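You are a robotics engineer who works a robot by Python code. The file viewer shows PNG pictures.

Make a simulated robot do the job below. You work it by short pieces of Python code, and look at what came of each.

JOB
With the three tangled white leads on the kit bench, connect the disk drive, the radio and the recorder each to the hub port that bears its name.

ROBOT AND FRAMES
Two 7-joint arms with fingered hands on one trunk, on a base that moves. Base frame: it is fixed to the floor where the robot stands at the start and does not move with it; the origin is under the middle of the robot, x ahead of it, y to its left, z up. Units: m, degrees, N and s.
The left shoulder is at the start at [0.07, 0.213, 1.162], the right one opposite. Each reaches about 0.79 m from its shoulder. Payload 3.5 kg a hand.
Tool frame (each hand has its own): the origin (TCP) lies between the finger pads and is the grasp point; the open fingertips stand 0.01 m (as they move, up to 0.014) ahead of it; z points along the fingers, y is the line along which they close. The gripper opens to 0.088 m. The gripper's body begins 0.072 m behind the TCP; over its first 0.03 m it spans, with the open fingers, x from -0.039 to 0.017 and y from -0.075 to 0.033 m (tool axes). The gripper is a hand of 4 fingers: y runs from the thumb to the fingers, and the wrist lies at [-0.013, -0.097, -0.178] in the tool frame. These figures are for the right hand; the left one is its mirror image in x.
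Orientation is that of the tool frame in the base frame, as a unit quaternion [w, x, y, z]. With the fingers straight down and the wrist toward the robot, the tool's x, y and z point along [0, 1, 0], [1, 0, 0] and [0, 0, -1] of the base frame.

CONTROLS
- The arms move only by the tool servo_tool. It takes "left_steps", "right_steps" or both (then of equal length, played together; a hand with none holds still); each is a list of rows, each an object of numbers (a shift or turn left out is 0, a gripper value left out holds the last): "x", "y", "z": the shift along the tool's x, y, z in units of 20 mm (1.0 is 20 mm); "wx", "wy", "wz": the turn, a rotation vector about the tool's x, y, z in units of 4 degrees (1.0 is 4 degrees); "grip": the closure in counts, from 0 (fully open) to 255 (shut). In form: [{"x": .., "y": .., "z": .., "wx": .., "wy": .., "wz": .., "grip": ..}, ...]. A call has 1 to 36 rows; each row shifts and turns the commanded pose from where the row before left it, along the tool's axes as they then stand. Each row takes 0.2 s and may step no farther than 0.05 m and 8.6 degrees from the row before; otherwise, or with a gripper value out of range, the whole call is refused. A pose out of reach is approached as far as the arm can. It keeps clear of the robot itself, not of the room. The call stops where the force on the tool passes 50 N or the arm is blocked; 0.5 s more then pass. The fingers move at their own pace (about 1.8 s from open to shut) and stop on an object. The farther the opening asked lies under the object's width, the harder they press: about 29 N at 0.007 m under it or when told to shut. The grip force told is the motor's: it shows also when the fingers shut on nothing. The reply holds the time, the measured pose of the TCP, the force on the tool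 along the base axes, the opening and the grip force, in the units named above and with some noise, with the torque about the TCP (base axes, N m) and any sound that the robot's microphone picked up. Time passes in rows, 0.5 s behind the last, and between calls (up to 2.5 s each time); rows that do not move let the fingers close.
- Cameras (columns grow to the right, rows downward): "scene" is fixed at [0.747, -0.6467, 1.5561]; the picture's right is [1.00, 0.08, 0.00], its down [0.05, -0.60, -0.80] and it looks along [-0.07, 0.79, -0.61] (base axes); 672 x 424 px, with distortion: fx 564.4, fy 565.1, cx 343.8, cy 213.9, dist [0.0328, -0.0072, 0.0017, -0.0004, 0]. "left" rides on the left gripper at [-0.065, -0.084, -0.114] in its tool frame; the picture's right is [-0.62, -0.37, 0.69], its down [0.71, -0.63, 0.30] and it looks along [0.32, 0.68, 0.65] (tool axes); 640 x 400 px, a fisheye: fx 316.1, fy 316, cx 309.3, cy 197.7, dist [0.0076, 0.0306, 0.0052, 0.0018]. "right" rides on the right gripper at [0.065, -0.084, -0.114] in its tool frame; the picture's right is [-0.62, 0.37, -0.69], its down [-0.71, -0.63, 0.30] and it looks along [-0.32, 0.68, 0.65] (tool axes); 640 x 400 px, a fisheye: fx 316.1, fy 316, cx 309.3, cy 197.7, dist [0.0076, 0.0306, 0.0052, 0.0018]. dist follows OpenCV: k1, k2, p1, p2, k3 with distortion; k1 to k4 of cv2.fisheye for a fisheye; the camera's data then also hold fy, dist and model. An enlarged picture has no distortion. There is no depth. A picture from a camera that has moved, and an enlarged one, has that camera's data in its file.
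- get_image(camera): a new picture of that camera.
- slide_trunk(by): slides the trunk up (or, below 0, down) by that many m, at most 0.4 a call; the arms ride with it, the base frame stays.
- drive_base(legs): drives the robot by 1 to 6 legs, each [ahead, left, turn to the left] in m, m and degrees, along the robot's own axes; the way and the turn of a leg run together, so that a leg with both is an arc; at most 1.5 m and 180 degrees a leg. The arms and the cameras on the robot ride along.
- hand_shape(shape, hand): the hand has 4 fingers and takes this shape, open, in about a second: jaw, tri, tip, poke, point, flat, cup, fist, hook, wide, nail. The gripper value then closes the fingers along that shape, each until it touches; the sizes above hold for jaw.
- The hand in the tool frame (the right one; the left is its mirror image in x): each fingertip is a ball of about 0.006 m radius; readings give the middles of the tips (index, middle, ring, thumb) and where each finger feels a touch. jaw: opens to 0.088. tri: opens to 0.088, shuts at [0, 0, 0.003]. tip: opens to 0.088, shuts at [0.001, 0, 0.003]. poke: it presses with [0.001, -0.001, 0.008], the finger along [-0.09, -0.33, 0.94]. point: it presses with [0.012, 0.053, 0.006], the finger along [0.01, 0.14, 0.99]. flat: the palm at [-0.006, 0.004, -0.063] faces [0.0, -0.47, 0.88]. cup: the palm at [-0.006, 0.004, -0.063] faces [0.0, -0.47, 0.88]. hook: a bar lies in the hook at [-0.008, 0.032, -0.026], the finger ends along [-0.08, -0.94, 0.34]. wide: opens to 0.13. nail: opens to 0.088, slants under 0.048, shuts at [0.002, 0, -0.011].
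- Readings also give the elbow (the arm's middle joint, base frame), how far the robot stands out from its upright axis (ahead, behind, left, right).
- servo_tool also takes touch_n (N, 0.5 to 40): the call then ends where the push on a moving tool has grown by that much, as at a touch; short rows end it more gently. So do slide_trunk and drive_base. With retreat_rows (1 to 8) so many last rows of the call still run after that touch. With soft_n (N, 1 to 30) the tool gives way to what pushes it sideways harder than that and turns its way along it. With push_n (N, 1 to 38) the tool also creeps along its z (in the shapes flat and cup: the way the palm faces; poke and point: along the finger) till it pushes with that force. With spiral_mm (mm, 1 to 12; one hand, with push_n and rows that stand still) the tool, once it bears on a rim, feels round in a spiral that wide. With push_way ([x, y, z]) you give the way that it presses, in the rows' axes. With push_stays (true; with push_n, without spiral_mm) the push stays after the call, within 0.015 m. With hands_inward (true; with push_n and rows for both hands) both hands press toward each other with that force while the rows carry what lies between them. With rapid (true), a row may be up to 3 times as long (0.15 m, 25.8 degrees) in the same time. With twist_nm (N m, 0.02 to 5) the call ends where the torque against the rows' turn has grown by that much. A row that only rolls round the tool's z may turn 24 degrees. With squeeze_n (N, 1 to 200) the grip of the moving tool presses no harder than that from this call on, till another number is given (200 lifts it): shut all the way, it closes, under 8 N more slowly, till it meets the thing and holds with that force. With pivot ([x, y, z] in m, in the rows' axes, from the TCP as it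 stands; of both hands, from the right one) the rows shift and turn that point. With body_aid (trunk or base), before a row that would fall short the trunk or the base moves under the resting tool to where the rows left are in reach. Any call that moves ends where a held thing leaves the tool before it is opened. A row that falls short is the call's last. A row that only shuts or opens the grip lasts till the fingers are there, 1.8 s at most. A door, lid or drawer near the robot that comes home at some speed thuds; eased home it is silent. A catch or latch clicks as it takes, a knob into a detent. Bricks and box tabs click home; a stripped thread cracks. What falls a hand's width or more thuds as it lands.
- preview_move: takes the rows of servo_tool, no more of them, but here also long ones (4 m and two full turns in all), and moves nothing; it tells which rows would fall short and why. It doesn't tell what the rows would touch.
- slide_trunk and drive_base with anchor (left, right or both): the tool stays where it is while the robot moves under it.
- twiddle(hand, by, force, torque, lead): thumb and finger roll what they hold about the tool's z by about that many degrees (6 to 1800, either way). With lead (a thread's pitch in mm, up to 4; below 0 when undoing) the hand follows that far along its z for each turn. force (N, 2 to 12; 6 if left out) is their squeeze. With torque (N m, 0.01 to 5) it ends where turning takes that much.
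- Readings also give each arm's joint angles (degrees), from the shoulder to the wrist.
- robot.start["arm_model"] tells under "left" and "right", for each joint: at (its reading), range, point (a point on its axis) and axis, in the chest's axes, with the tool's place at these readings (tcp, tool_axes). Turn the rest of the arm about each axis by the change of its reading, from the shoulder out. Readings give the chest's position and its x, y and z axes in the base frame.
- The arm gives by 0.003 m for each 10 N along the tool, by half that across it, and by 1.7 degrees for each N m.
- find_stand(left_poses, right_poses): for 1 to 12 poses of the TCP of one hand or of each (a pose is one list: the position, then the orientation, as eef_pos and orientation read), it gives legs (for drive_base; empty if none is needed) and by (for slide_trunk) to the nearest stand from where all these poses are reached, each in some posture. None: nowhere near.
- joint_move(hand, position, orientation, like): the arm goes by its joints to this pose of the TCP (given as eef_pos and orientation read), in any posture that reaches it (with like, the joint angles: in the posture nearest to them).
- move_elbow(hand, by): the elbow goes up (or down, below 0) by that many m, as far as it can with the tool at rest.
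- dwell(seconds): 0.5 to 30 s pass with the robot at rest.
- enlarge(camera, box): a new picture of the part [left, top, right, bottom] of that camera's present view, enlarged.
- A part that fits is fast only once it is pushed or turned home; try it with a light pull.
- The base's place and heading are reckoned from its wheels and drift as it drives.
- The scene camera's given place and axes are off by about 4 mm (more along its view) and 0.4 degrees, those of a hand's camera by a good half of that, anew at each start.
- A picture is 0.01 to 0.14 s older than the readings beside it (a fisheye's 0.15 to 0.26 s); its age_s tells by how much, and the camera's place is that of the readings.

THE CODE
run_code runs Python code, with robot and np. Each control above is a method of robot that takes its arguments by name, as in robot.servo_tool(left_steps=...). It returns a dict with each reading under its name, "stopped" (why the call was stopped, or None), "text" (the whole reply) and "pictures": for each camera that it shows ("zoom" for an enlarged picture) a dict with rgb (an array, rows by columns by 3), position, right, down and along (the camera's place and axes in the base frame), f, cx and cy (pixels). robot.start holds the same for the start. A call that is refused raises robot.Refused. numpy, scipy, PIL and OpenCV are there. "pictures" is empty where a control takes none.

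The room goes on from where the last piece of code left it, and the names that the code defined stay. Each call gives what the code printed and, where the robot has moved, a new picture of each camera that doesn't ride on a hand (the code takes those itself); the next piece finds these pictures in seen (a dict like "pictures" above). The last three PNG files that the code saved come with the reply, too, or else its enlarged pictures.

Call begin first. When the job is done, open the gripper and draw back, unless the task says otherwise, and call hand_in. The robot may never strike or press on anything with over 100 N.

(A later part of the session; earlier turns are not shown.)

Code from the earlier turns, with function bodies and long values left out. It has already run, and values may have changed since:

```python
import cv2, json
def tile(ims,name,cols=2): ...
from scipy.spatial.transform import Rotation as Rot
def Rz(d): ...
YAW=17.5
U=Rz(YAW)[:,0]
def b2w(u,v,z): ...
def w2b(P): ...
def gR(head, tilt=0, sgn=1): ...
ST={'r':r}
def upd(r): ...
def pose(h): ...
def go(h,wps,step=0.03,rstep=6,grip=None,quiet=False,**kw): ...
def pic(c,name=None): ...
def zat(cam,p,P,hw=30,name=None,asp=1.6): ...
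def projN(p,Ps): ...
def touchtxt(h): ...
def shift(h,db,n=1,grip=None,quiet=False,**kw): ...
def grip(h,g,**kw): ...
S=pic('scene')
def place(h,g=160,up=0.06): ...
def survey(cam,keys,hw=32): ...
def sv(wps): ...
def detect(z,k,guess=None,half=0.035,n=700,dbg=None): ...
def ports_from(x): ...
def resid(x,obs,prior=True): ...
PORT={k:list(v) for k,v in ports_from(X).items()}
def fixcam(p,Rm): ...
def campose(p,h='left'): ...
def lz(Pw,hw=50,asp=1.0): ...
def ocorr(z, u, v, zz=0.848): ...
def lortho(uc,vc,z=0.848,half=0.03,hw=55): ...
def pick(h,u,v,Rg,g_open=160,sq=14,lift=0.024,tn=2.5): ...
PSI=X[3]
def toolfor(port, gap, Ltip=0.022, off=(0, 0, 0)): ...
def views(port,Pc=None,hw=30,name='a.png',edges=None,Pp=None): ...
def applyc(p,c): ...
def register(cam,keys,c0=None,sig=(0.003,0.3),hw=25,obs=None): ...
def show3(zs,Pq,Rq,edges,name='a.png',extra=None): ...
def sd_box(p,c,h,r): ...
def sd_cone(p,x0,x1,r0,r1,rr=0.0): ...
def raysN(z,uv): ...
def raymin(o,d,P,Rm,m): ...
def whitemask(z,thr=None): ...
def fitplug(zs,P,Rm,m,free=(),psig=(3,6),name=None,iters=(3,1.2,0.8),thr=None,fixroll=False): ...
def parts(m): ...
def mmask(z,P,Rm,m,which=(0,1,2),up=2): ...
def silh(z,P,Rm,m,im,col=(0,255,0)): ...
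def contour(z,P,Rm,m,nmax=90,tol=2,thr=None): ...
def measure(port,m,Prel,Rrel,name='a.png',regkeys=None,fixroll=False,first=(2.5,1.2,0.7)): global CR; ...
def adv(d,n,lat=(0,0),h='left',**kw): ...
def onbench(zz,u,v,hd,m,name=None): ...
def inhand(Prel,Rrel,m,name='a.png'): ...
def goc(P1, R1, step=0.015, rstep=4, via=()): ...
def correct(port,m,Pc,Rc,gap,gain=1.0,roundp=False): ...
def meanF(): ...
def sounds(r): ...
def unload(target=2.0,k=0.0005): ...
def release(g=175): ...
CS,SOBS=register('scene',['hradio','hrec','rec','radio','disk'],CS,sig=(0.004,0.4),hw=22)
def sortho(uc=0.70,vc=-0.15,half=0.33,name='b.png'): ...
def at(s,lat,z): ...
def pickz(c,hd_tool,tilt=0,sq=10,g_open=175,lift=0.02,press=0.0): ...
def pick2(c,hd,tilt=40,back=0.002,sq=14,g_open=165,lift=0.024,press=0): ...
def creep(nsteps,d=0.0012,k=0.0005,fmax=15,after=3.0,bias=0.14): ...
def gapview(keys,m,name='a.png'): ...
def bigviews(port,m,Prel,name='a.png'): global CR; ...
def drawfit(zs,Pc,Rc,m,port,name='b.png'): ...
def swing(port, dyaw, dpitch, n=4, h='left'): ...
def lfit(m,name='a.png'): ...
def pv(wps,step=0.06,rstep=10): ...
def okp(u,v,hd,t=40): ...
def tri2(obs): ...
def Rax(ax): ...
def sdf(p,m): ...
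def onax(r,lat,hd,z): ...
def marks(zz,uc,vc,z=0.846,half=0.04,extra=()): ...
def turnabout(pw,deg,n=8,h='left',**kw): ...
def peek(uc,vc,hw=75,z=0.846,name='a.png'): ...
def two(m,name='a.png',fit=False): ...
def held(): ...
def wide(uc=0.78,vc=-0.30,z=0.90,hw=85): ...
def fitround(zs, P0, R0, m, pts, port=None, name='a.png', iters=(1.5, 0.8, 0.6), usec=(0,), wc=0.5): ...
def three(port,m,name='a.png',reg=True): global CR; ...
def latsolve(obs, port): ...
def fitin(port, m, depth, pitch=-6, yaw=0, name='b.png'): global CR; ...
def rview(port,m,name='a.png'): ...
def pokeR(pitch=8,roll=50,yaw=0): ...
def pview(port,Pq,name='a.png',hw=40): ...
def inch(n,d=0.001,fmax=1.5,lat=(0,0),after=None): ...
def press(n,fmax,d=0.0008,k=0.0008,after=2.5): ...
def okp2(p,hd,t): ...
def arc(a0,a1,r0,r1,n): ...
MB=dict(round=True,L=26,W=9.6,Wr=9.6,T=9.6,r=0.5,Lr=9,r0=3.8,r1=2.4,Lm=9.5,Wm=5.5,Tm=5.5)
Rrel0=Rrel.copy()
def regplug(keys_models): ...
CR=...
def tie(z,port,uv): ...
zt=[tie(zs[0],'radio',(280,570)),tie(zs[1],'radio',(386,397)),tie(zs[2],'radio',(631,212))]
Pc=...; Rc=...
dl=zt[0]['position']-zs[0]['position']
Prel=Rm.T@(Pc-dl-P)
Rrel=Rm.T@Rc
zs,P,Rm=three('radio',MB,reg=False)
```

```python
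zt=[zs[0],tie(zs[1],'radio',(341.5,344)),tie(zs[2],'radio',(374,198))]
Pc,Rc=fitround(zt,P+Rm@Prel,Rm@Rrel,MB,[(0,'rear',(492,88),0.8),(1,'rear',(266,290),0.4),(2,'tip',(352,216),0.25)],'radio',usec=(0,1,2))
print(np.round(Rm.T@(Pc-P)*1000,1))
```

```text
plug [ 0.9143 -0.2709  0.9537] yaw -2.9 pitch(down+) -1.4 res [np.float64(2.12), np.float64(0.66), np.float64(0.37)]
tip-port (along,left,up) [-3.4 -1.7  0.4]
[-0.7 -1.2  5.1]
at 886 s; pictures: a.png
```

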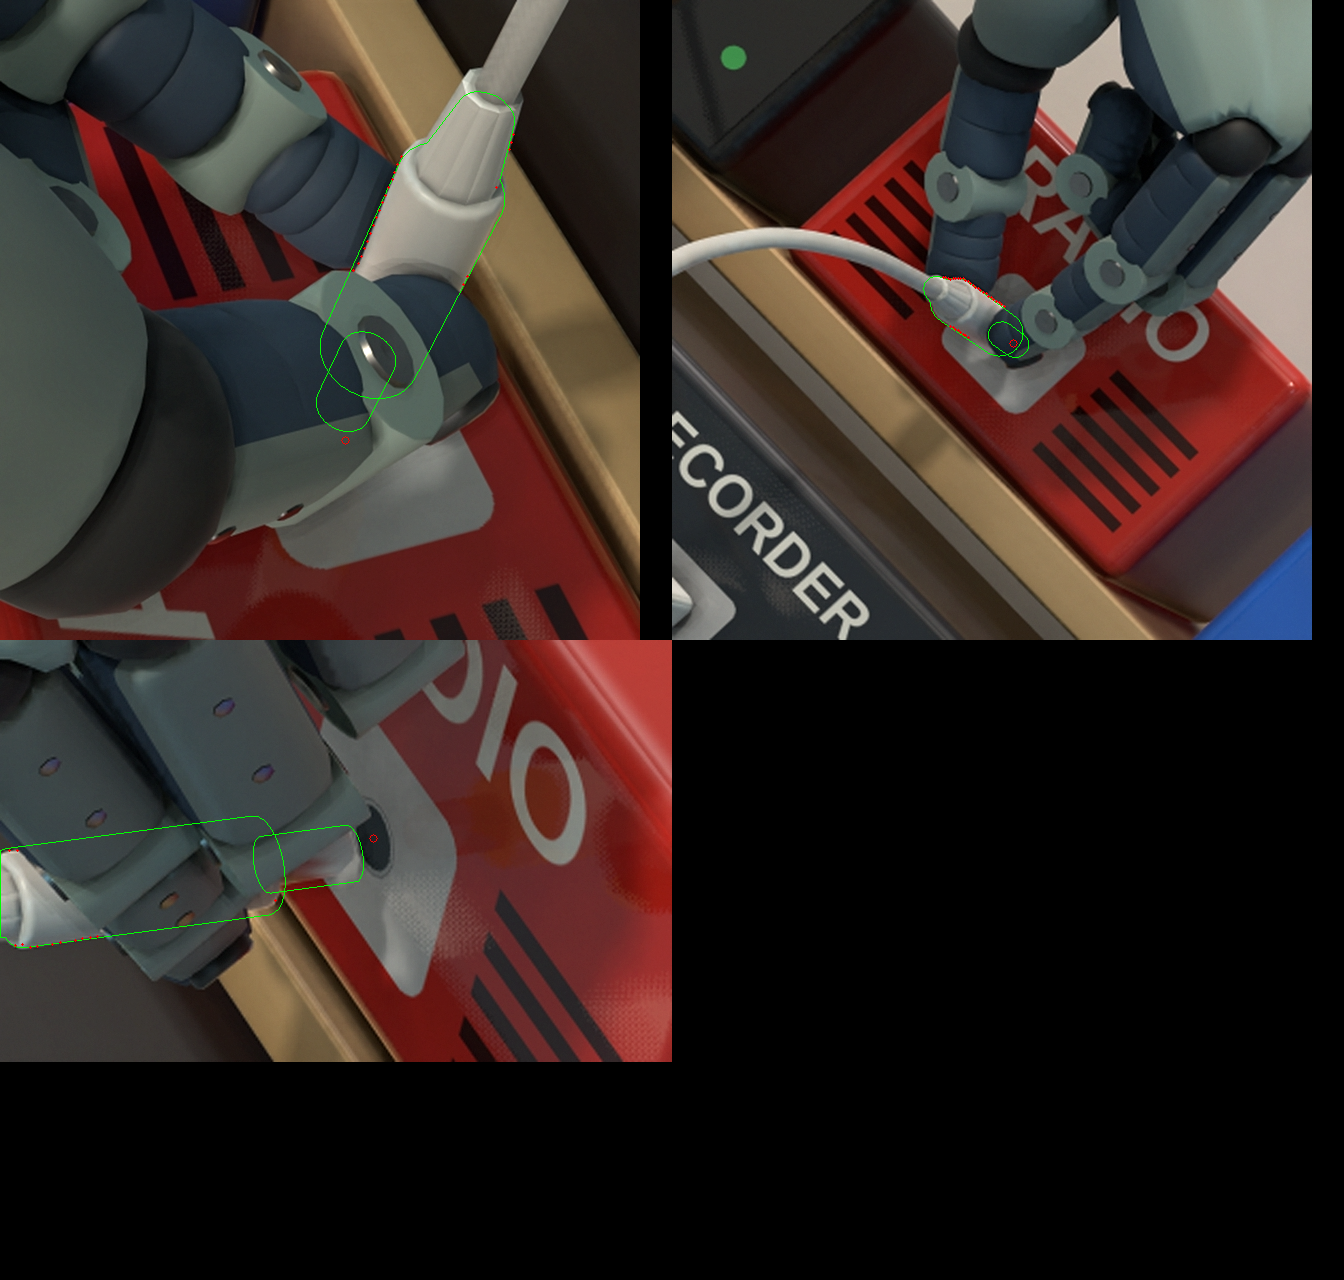

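```python
swing('radio',2.5,0,n=2); adv(0.0,1,lat=(0.0014,0.0))
ustart=w2b(pose('left')[0])
inch(3,fmax=1.0)
def view3(port,name='a.png',hw=13):
    A=b2w(*PORT[port]); z1=lz(A-U*0.018,55); P,Rm=z1['tool']
    z2=applyc(zat('right',applyc(pic('right'),CR),A-U*0.015,10,asp=1.0),CR)
    z3=applyc(zat('scene',applyc(S,CS),A-U*0.014,hw),CS)
    zs=[z1,z2,z3]; ims=[]
    for z in zs:
        im=np.clip(z['rgb']*1.4,0,255).astype(np.uint8)
        q=projN(z,np.array([A,A-Rz(YAW+PSI)[:,0]*0.045])); cv2.line(im,tuple(int(x) for x in q[0]),tuple(int(x) for x in q[1]),(0,255,0),1); ims.append(im)
    tile(ims,name); return zs,P,Rm
zs,P,Rm=view3('radio',hw=15)
```

```text
swing F [ 0.1  0.2 -0.2] [-0.02, -0.01, -0.01] None []
t=888.0 left b=[ 0.9135 -0.2724  0.9603] F=[0.2, 0.4, 0.0] mean=None open=0.0032 gf=3.2 q=[128.  25. -61.  83. -51.   8. -49.] stop=None
    [[-0.0012, 0.0081, 0.0035], [0.0073, -0.0032, -0.0452], [0.021, -0.0045, -0.051], [-0.0014, -0.0095, 0.0027]] ['left_touch: [[-0.0015, 0.0038, 0.0048], -, -, [-0.0023, -0.0051, 0.0043]]'] []
0 [ 0.   1.1 -1.6] F [-0.1 -0.1 -0.2] [-0.0012, 0.0081, 0.0035] ['left_touch: [[-0.0021, 0.0041, 0.005], -, -, [-0.0034, -0.0051, 0.0038]]'] None []
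1 [-0.1  0.3 -1.8] F [-0.2 -0.  -0.3] [-0.0012, 0.0081, 0.0035] ['left_touch: [[-0.0023, 0.0039, 0.005], -, -, [-0.002, -0.0049, 0.0046]]'] None []
2 [ 2.3  0.6 -0.9] F [-0.1 -0.1 -0. ] [-0.0012, 0.0081, 0.0035] ['left_touch: [[-0.0025, 0.0038, 0.0052], -, -, [-0.0022, -0.0046, 0.0047]]'] None []
at 891 s; pictures: scene, a.png
```

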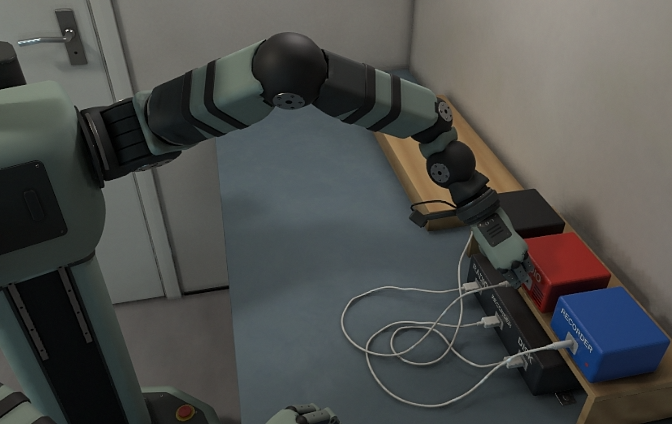

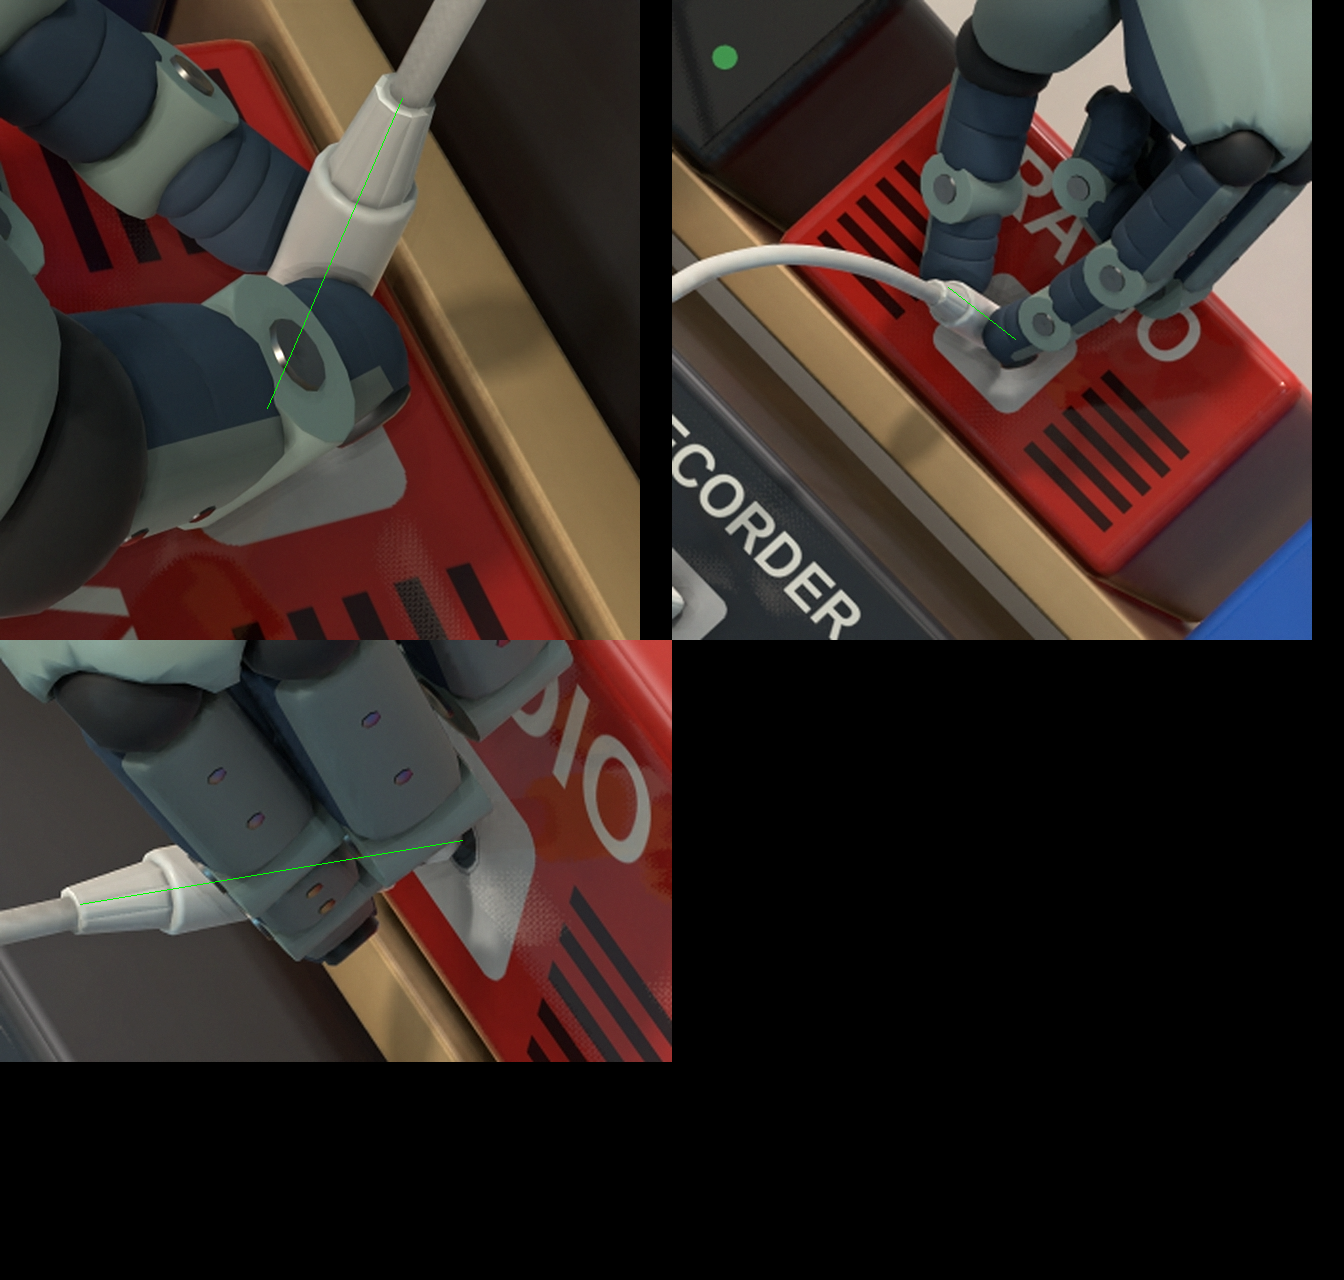

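```python
inch(1,lat=(0.0002,0.0004),fmax=1.0)
inch(8,fmax=1.3)
zs,P,Rm=view3('radio',hw=15)
```

```text
0 [ 2.3  0.3 -0.3] F [ 0.1 -0.2 -0.4] [-0.0015, 0.0041, 0.0038] [] stopped in row 4 (left hand): the held thing left the tool; the commanded pose is now the measured one []
0 [4.2 0.4 0.2] F [-0.1 -0.1  0.1] [-0.0007, 0.0036, 0.0027] [] None []
1 [ 5.4 -0.2  0.5] F [ 0.  -0.2  0.4] [-0.0007, 0.0036, 0.0027] [] None []
2 [ 5.5 -0.3  0.6] F [ 0.2 -0.  -0.5] [-0.0007, 0.0036, 0.0027] [] None []
3 [ 5.5 -0.5  0.4] F [-0.1 -0.3  0.3] [-0.0007, 0.0036, 0.0027] [] None []
4 [ 7.9  0.4 -1.1] F [ 0.2  0.2 -0.4] [-0.0007, 0.0036, 0.0027] [] None []
5 [8.9 0.7 1.1] F [0.  0.2 0.6] [-0.0007, 0.0036, 0.0027] [] None []
6 [ 9.6 -0.8  0.3] F [-0.1 -0.3  0.2] [-0.0007, 0.0036, 0.0027] [] None []
7 [10.4 -0.5  0. ] F [ 0.3 -0.1 -0.1] [-0.0007, 0.0036, 0.0027] [] None []
at 899 s; pictures: scene, a.png
```

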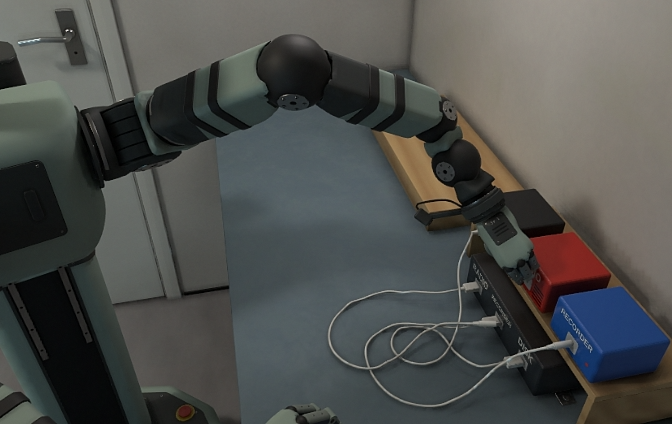

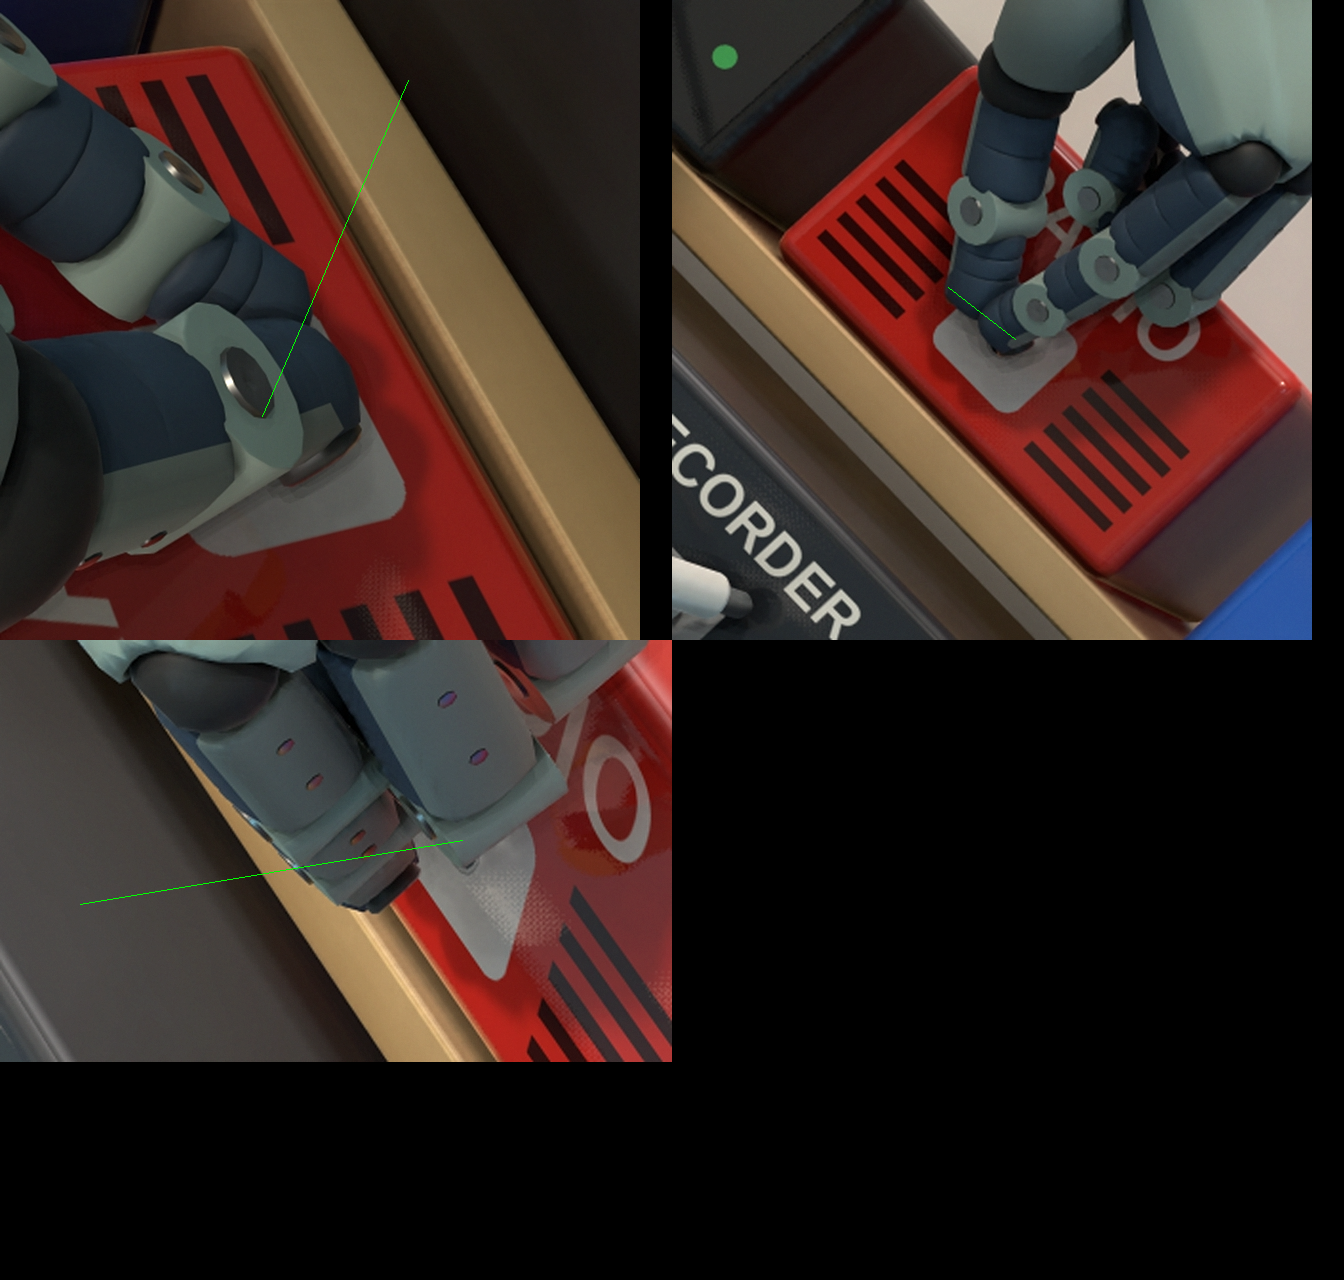

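```python
shift('left',(-0.03,0,0.01),n=4); grip('left',195)
go('left',[(b2w(0.85,-0.24,1.0),gR(0,20))],step=0.02); upd(robot.dwell(seconds=0.5))
z3=zat('scene',applyc(S,CS),b2w(0.87,-0.27,0.87),30); z4=zat('scene',applyc(S,CS),b2w(0.77,-0.25,0.86),85)
z2=zat('right',applyc(pic('right'),CR),b2w(0.86,-0.27,0.87),35,asp=1.0); z1=lz(b2w(0.87,-0.27,0.87),80)
tile([np.clip(z['rgb']*1.4,0,255).astype(np.uint8) for z in (z1,z2,z3,z4)],'a.png')
```

```text
t=900.6 left b=[ 0.8938 -0.2716  0.9711] F=[-0.3, -0.4, 0.1] mean=None open=0.0 gf=3.0 q=[130.  22. -62.  89. -52.   9. -51.] stop=None
t=902.0 left b=[ 0.8936 -0.2721  0.9698] F=[0.7, -0.1, 0.5] mean=[0.09, 0.25, -0.05] open=0.0215 gf=0.0 q=[130.  22. -62.  89. -52.   9. -51.] stop=None
[[0.0009, 0.0161, 0.0033], [0.0069, -0.0027, -0.0406], [0.0208, -0.0056, -0.0465], [-0.0002, -0.0172, 0.0023]] []
t=903.4 left b=[ 0.8502 -0.2385  0.9999] F=[0.2, -0.6, 0.3] mean=None open=0.0215 gf=0.1 q=[138.  23. -69.  92. -63.  -4. -53.] stop=None
   err mm [ 0.2  1.5 -0.1] deg 0.09
at 904 s; pictures: scene, a.png
```

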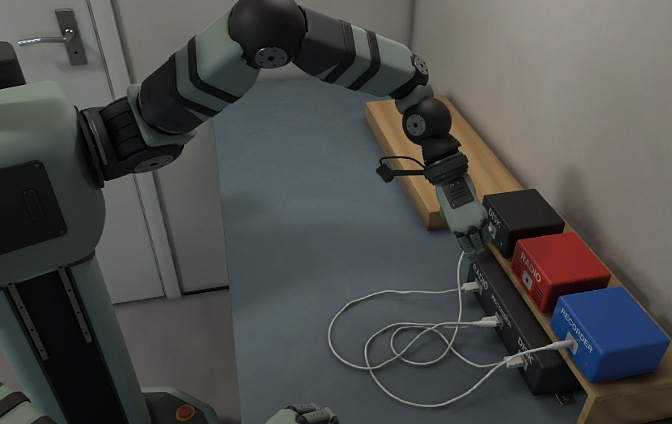

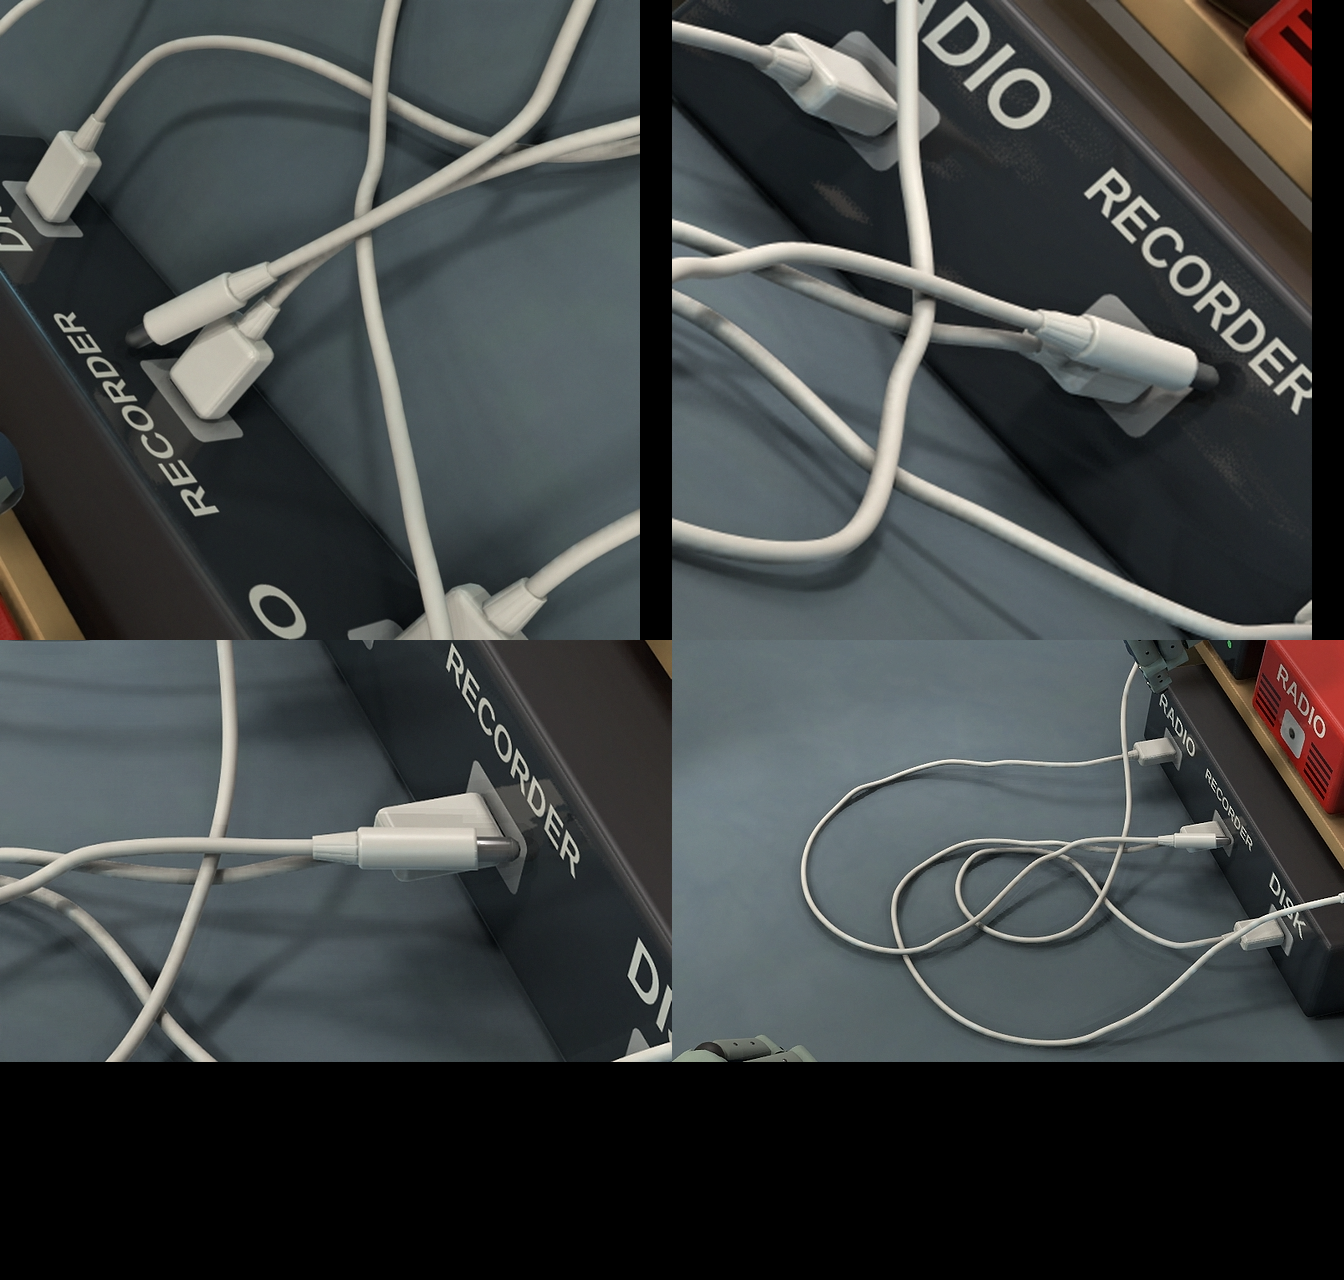

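```python
z1=lz(b2w(0.885,-0.28,0.885),45); z2=applyc(zat('right',applyc(pic('right'),CR),b2w(0.885,-0.28,0.885),18,asp=1.0),CR); z3=applyc(zat('scene',applyc(S,CS),b2w(0.885,-0.28,0.885),18),CS)
zs=[z1,z2,z3]
tile([np.clip(z['rgb']*1.35,0,255).astype(np.uint8) for z in zs],'a.png')
```

```text
at 904 s; pictures: a.png
```

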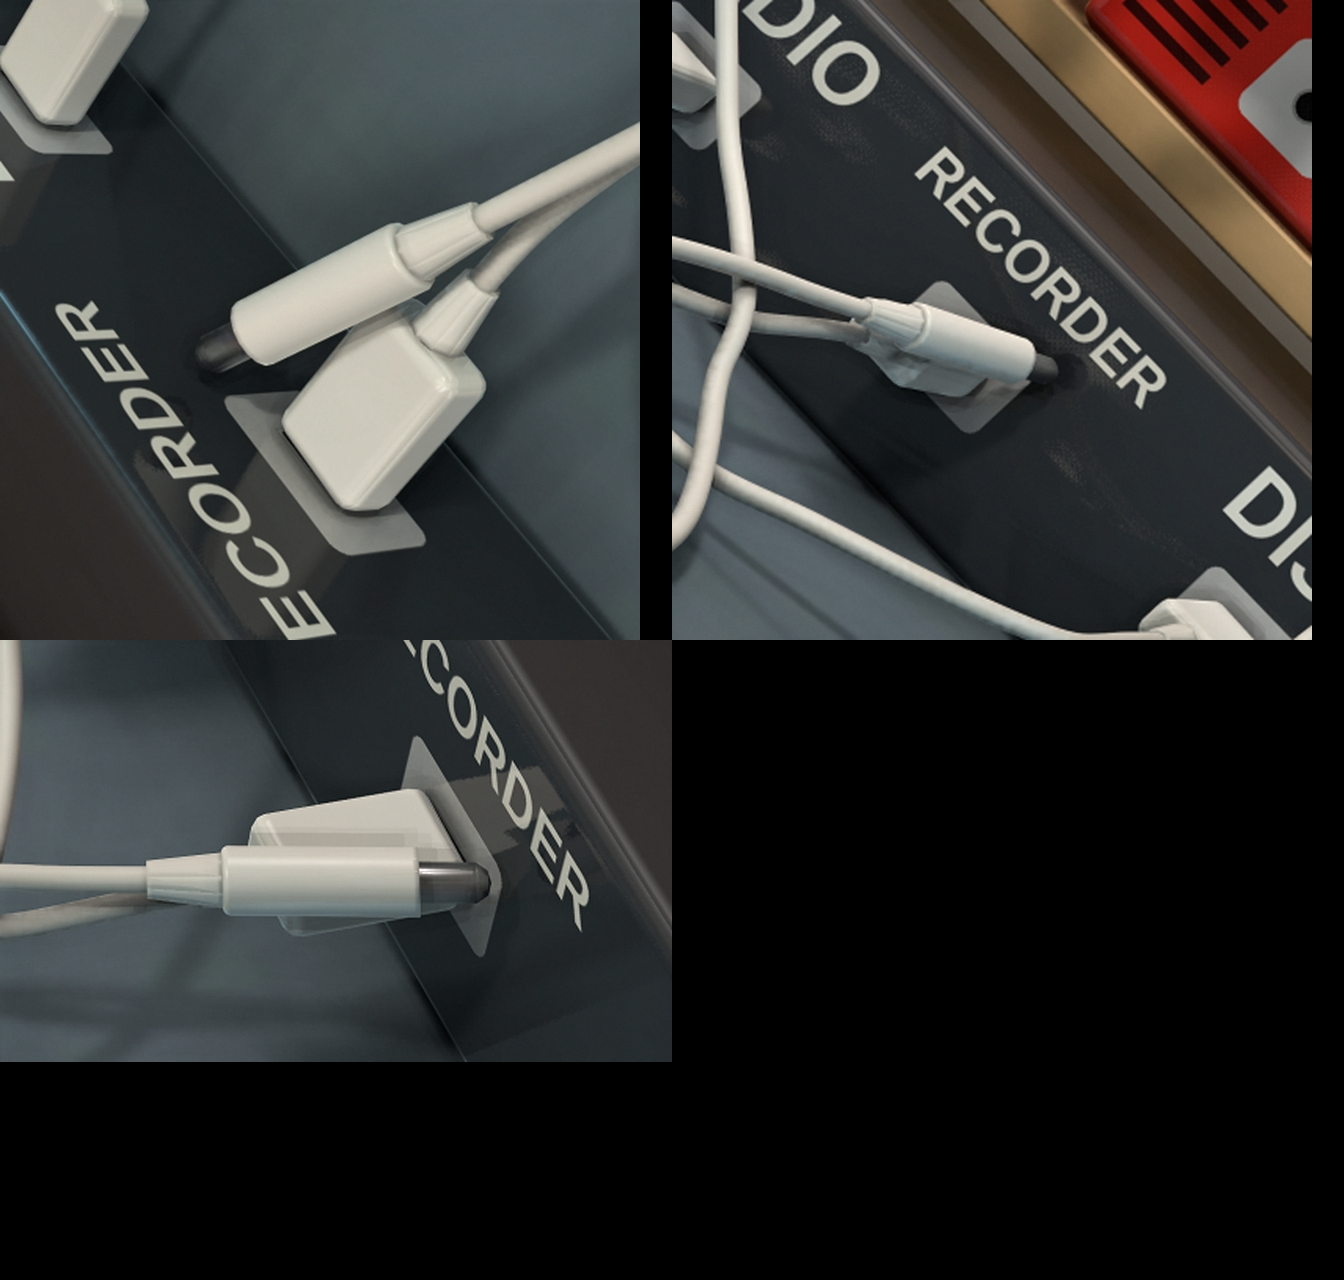

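```python
Xr,e1=tri2([(z1,(483,217)),(z2,(196,309)),(z3,(147,240))]); Xt,e2=tri2([(z1,(200,360)),(z2,(384,372)),(z3,(490,243))])
ax=(Xt-Xr)/np.linalg.norm(Xt-Xr); print(w2b(Xr),e1,w2b(Xt),e2,np.linalg.norm(Xt-Xr)*1000)
Xr_,_=tri2([(z1,(483,217)),(z3,(147,240))]); Xt_,_=tri2([(z1,(200,360)),(z3,(490,243))]); print(w2b(Xr_),w2b(Xt_))
MB.update(Lm=9.5)
Pc,Rc=fitround(zs,Xr+ax*0.022,Rax(ax),MB,[(0,'rear',(483,217),0.4),(2,'rear',(147,240),0.4),(0,'tip',(200,360),0.4),(2,'tip',(490,243),0.4)],None,usec=(0,))
print('USB top rear-left corner',w2b(tri2([(z1,(478,385)),(z3,(260,176))])[0]),'front-left',w2b(tri2([(z1,(343,503)),(z3,(415,150))])[0]))
```

```text
[ 0.862  -0.2716  0.8752] [0.94 0.92 0.41] [ 0.904  -0.2877  0.8828] [1.15 0.96 0.36] 45.577458277347546
[ 0.8619 -0.2719  0.8763] [ 0.9038 -0.288   0.8839]
plug [ 0.8828 -0.2797  0.88  ] yaw -21.1 pitch(down+) -10.2 res [np.float64(0.34), np.float64(0.92), np.float64(0.68), np.float64(0.55)]
USB top rear-left corner [ 0.8822 -0.2612  0.8721] front-left [ 0.9053 -0.2633  0.8756]
at 904 s; pictures: a.png
```

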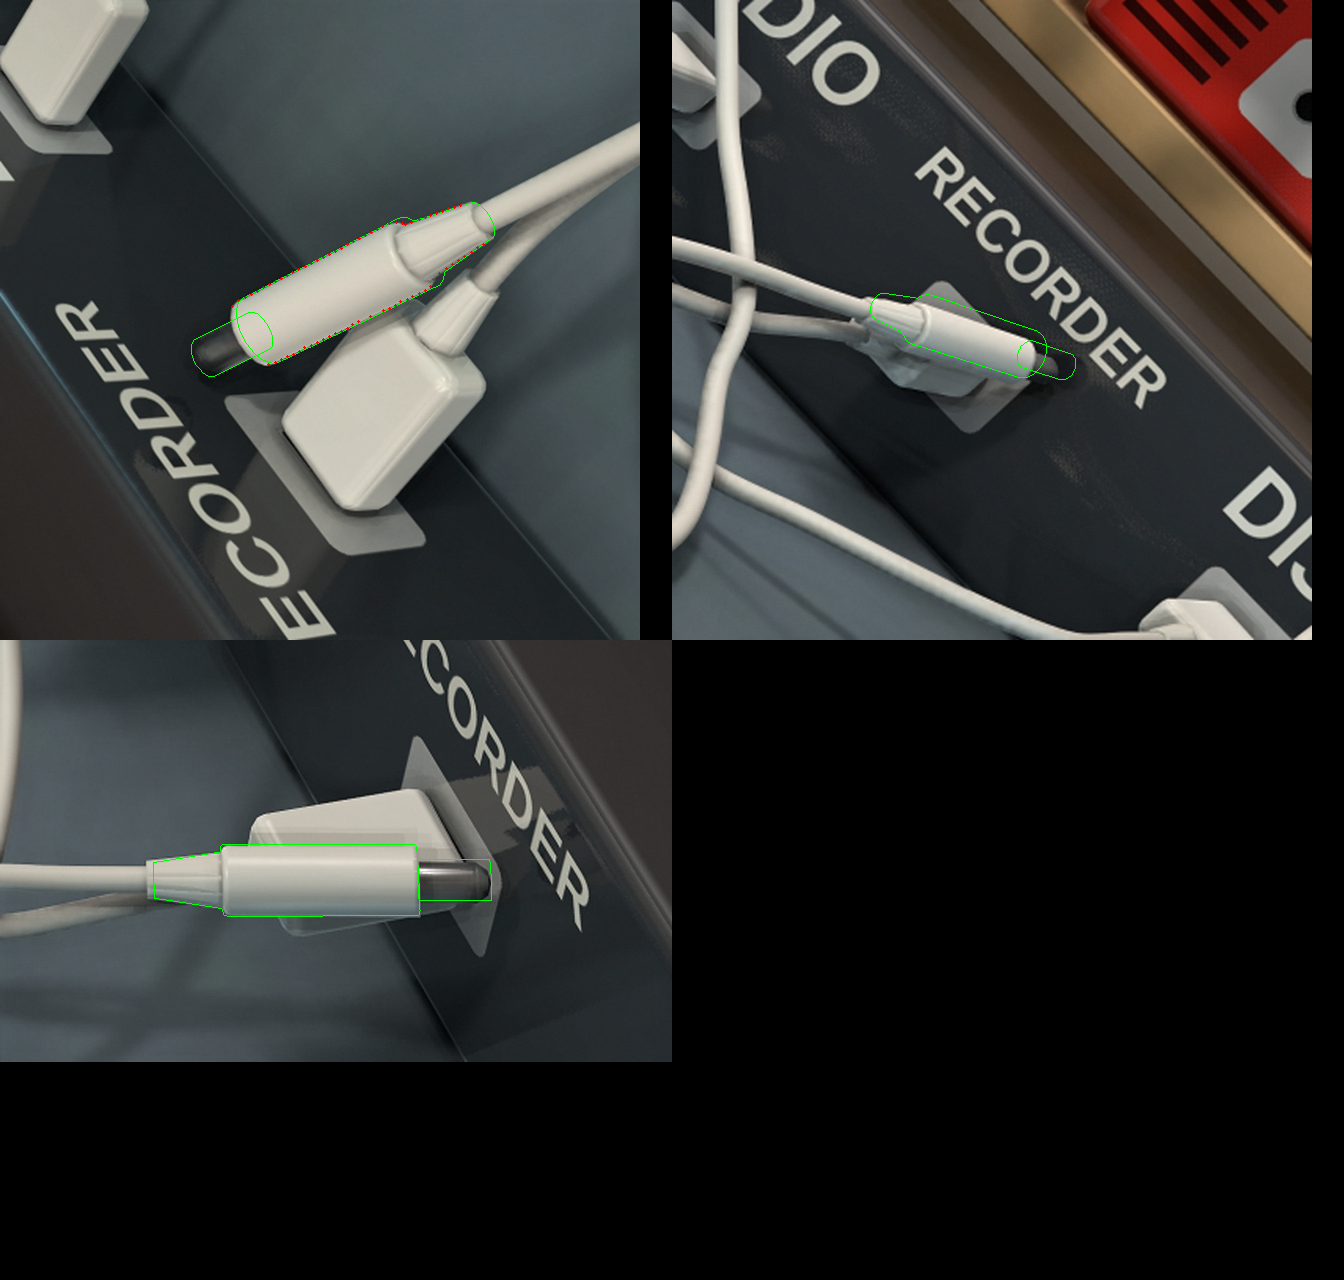

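```python
PcB,RcB=Pc.copy(),Rax(Rc[:,0])
G=Rz(YAW).T@gR(0,43)
Rg=RcB@Rot.from_euler('x',25,degrees=True).as_matrix()@G
APEX=np.array([0.0,-0.0005,0.0022])
tgt=PcB-RcB[:,0]*0.005; Pt=tgt-Rg@APEX
upn=RcB@Rot.from_euler('x',25,degrees=True).as_matrix()[:,2]
for nm,q in [('cam',(-0.065,-0.084,-0.114)),('wrist',(0.013,-0.097,-0.178)),('knuckle',(0.032,0.03,-0.022)),('thumb',(0,-0.014,0.002)),('index',(0,0.014,0.003))]: print(nm,w2b(Pt+Rg@np.array(q)))
pv([(Pt+upn*0.06-RcB[:,0]*0.02,Rg),(Pt+upn*0.015,Rg),(Pt,Rg)])
go('left',[(Pt+upn*0.06-RcB[:,0]*0.02,Rg)],step=0.02,grip=203,quiet=True)
go('left',[(Pt+upn*0.015,Rg)],step=0.008,touch_n=3); upd(robot.dwell(seconds=0.5))
def chk(Pq,Rq,m,tgt,name='a.png'):
    z1=lz(Pq,55); P,Rm=z1['tool']
    z2=applyc(zat('right',applyc(pic('right'),CR),Pq,14,asp=1.0),CR); z3=applyc(zat('scene',applyc(S,CS),Pq,22),CS)
    ims=[]
    for z in (z1,z2,z3):
        im=silh(z,Pq,Rq,m,np.clip(z['rgb']*1.4,0,255).astype(np.uint8))
        for q in projN(z,np.array([P+Rm@np.array(ST['r']['left_fingertips'][i]) for i in (0,3)]+[tgt])): cv2.circle(im,(int(q[0]),int(q[1])),3,(255,0,0),-1)
        ims.append(im)
    tile(ims,name); print('target in tool',np.round(Rm.T@(tgt-P)*1000,1)); return [z1,z2,z3],P,Rm
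zs,P,Rm=chk(PcB,RcB,MB,tgt)
```

```text
cam [ 0.7709 -0.1739  0.9276]
wrist [ 0.7563 -0.201   1.0246]
knuckle [ 0.8648 -0.3203  0.9029]
thumb [ 0.8815 -0.2662  0.8848]
index [ 0.8752 -0.2906  0.8727]
    7 every row is in reach
t=908.2 left b=[ 0.8722 -0.2853  0.892 ] F=[0.0, 0.1, -0.7] mean=None open=0.0185 gf=0.0 q=[113.  10. -59.  99. -47.  30. -84.] stop=None
   err mm [ 0.5 -1.8 -1.5] deg 0.2
target in tool [-10.   -0.6  12.7]
at 909 s; pictures: scene, a.png
```

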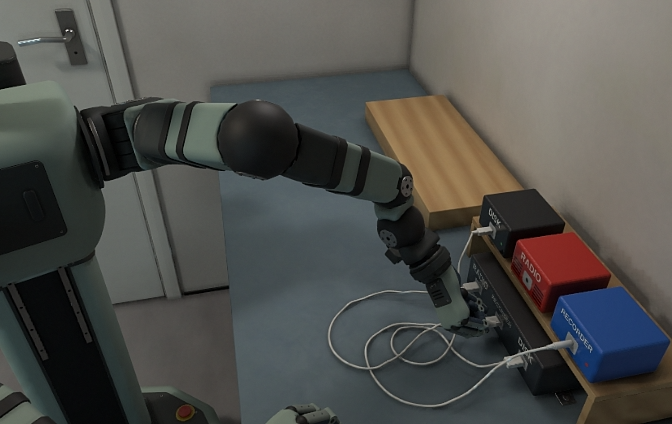

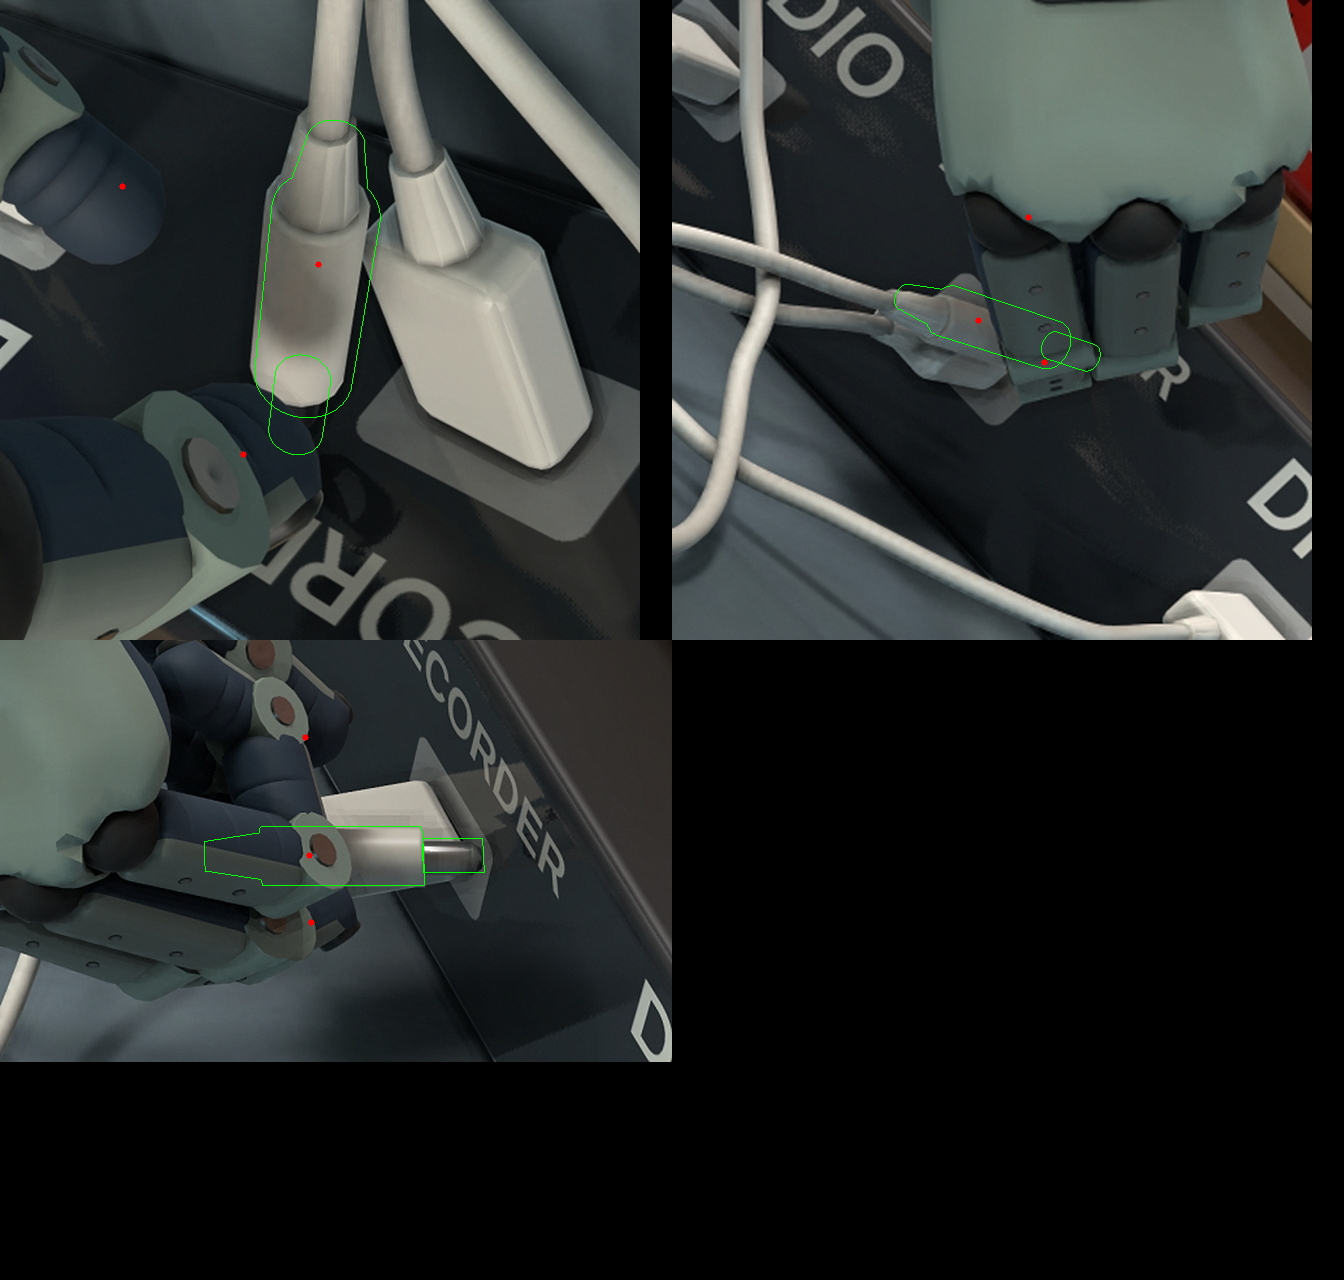

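```python
d=Rm@np.array([-0.0095,0.0,0.0099])
shift('left',w2b(d),n=6,touch_n=1.5); upd(robot.dwell(seconds=0.5)); print(touchtxt('left'))
zs,P,Rm=chk(PcB,RcB,MB,tgt)
def depthfit(z1,Pq,Rq,m,name='b.png'):
    P,Rm=z1['tool']; Pc,Rc,_=fitplug([z1],Pq,Rq,m,iters=(2,1,0.6),psig=(2,4),fixroll=True,name=name)
    c=Rm.T@(Pc-P); a=Rm.T@Rc[:,0]; cam=Rm.T@(z1['position']-P)
    n=np.cross(a,c-cam); n/=np.linalg.norm(n)    # plane through camera and axis
    up=np.cross(a,[0,1,0]); up/=np.linalg.norm(up); up*=-np.sign(up[2])
    s=(n@(c-APEX))/(n@up); print('centre in tool',np.round(c*1000,1),'axis',np.round(a,3),' depth of axis above pad apex (mm, + = deep)',round(s*1000,2)); return Pc,Rc,s
Pc,Rc,s=depthfit(zs[0],PcB,RcB,MB)
```

```text
t=910.2 left b=[ 0.8752 -0.2788  0.8814] F=[0.2, 0.9, -0.4] mean=None open=0.0185 gf=0.1 q=[111.  12. -58.  98. -46.  32. -84.] stop=None
[]
target in tool [-0.9 -1.2  2.5]
plug [ 0.8832 -0.282   0.8783] yaw,pitch(down+),roll [-20.7 -10.   -0.1] {}
centre in tool [2.8 1.4 7.1] axis [ 0.726 -0.003  0.688]  depth of axis above pad apex (mm, + = deep) -0.63
at 911 s; pictures: scene, a.png, b.png
```

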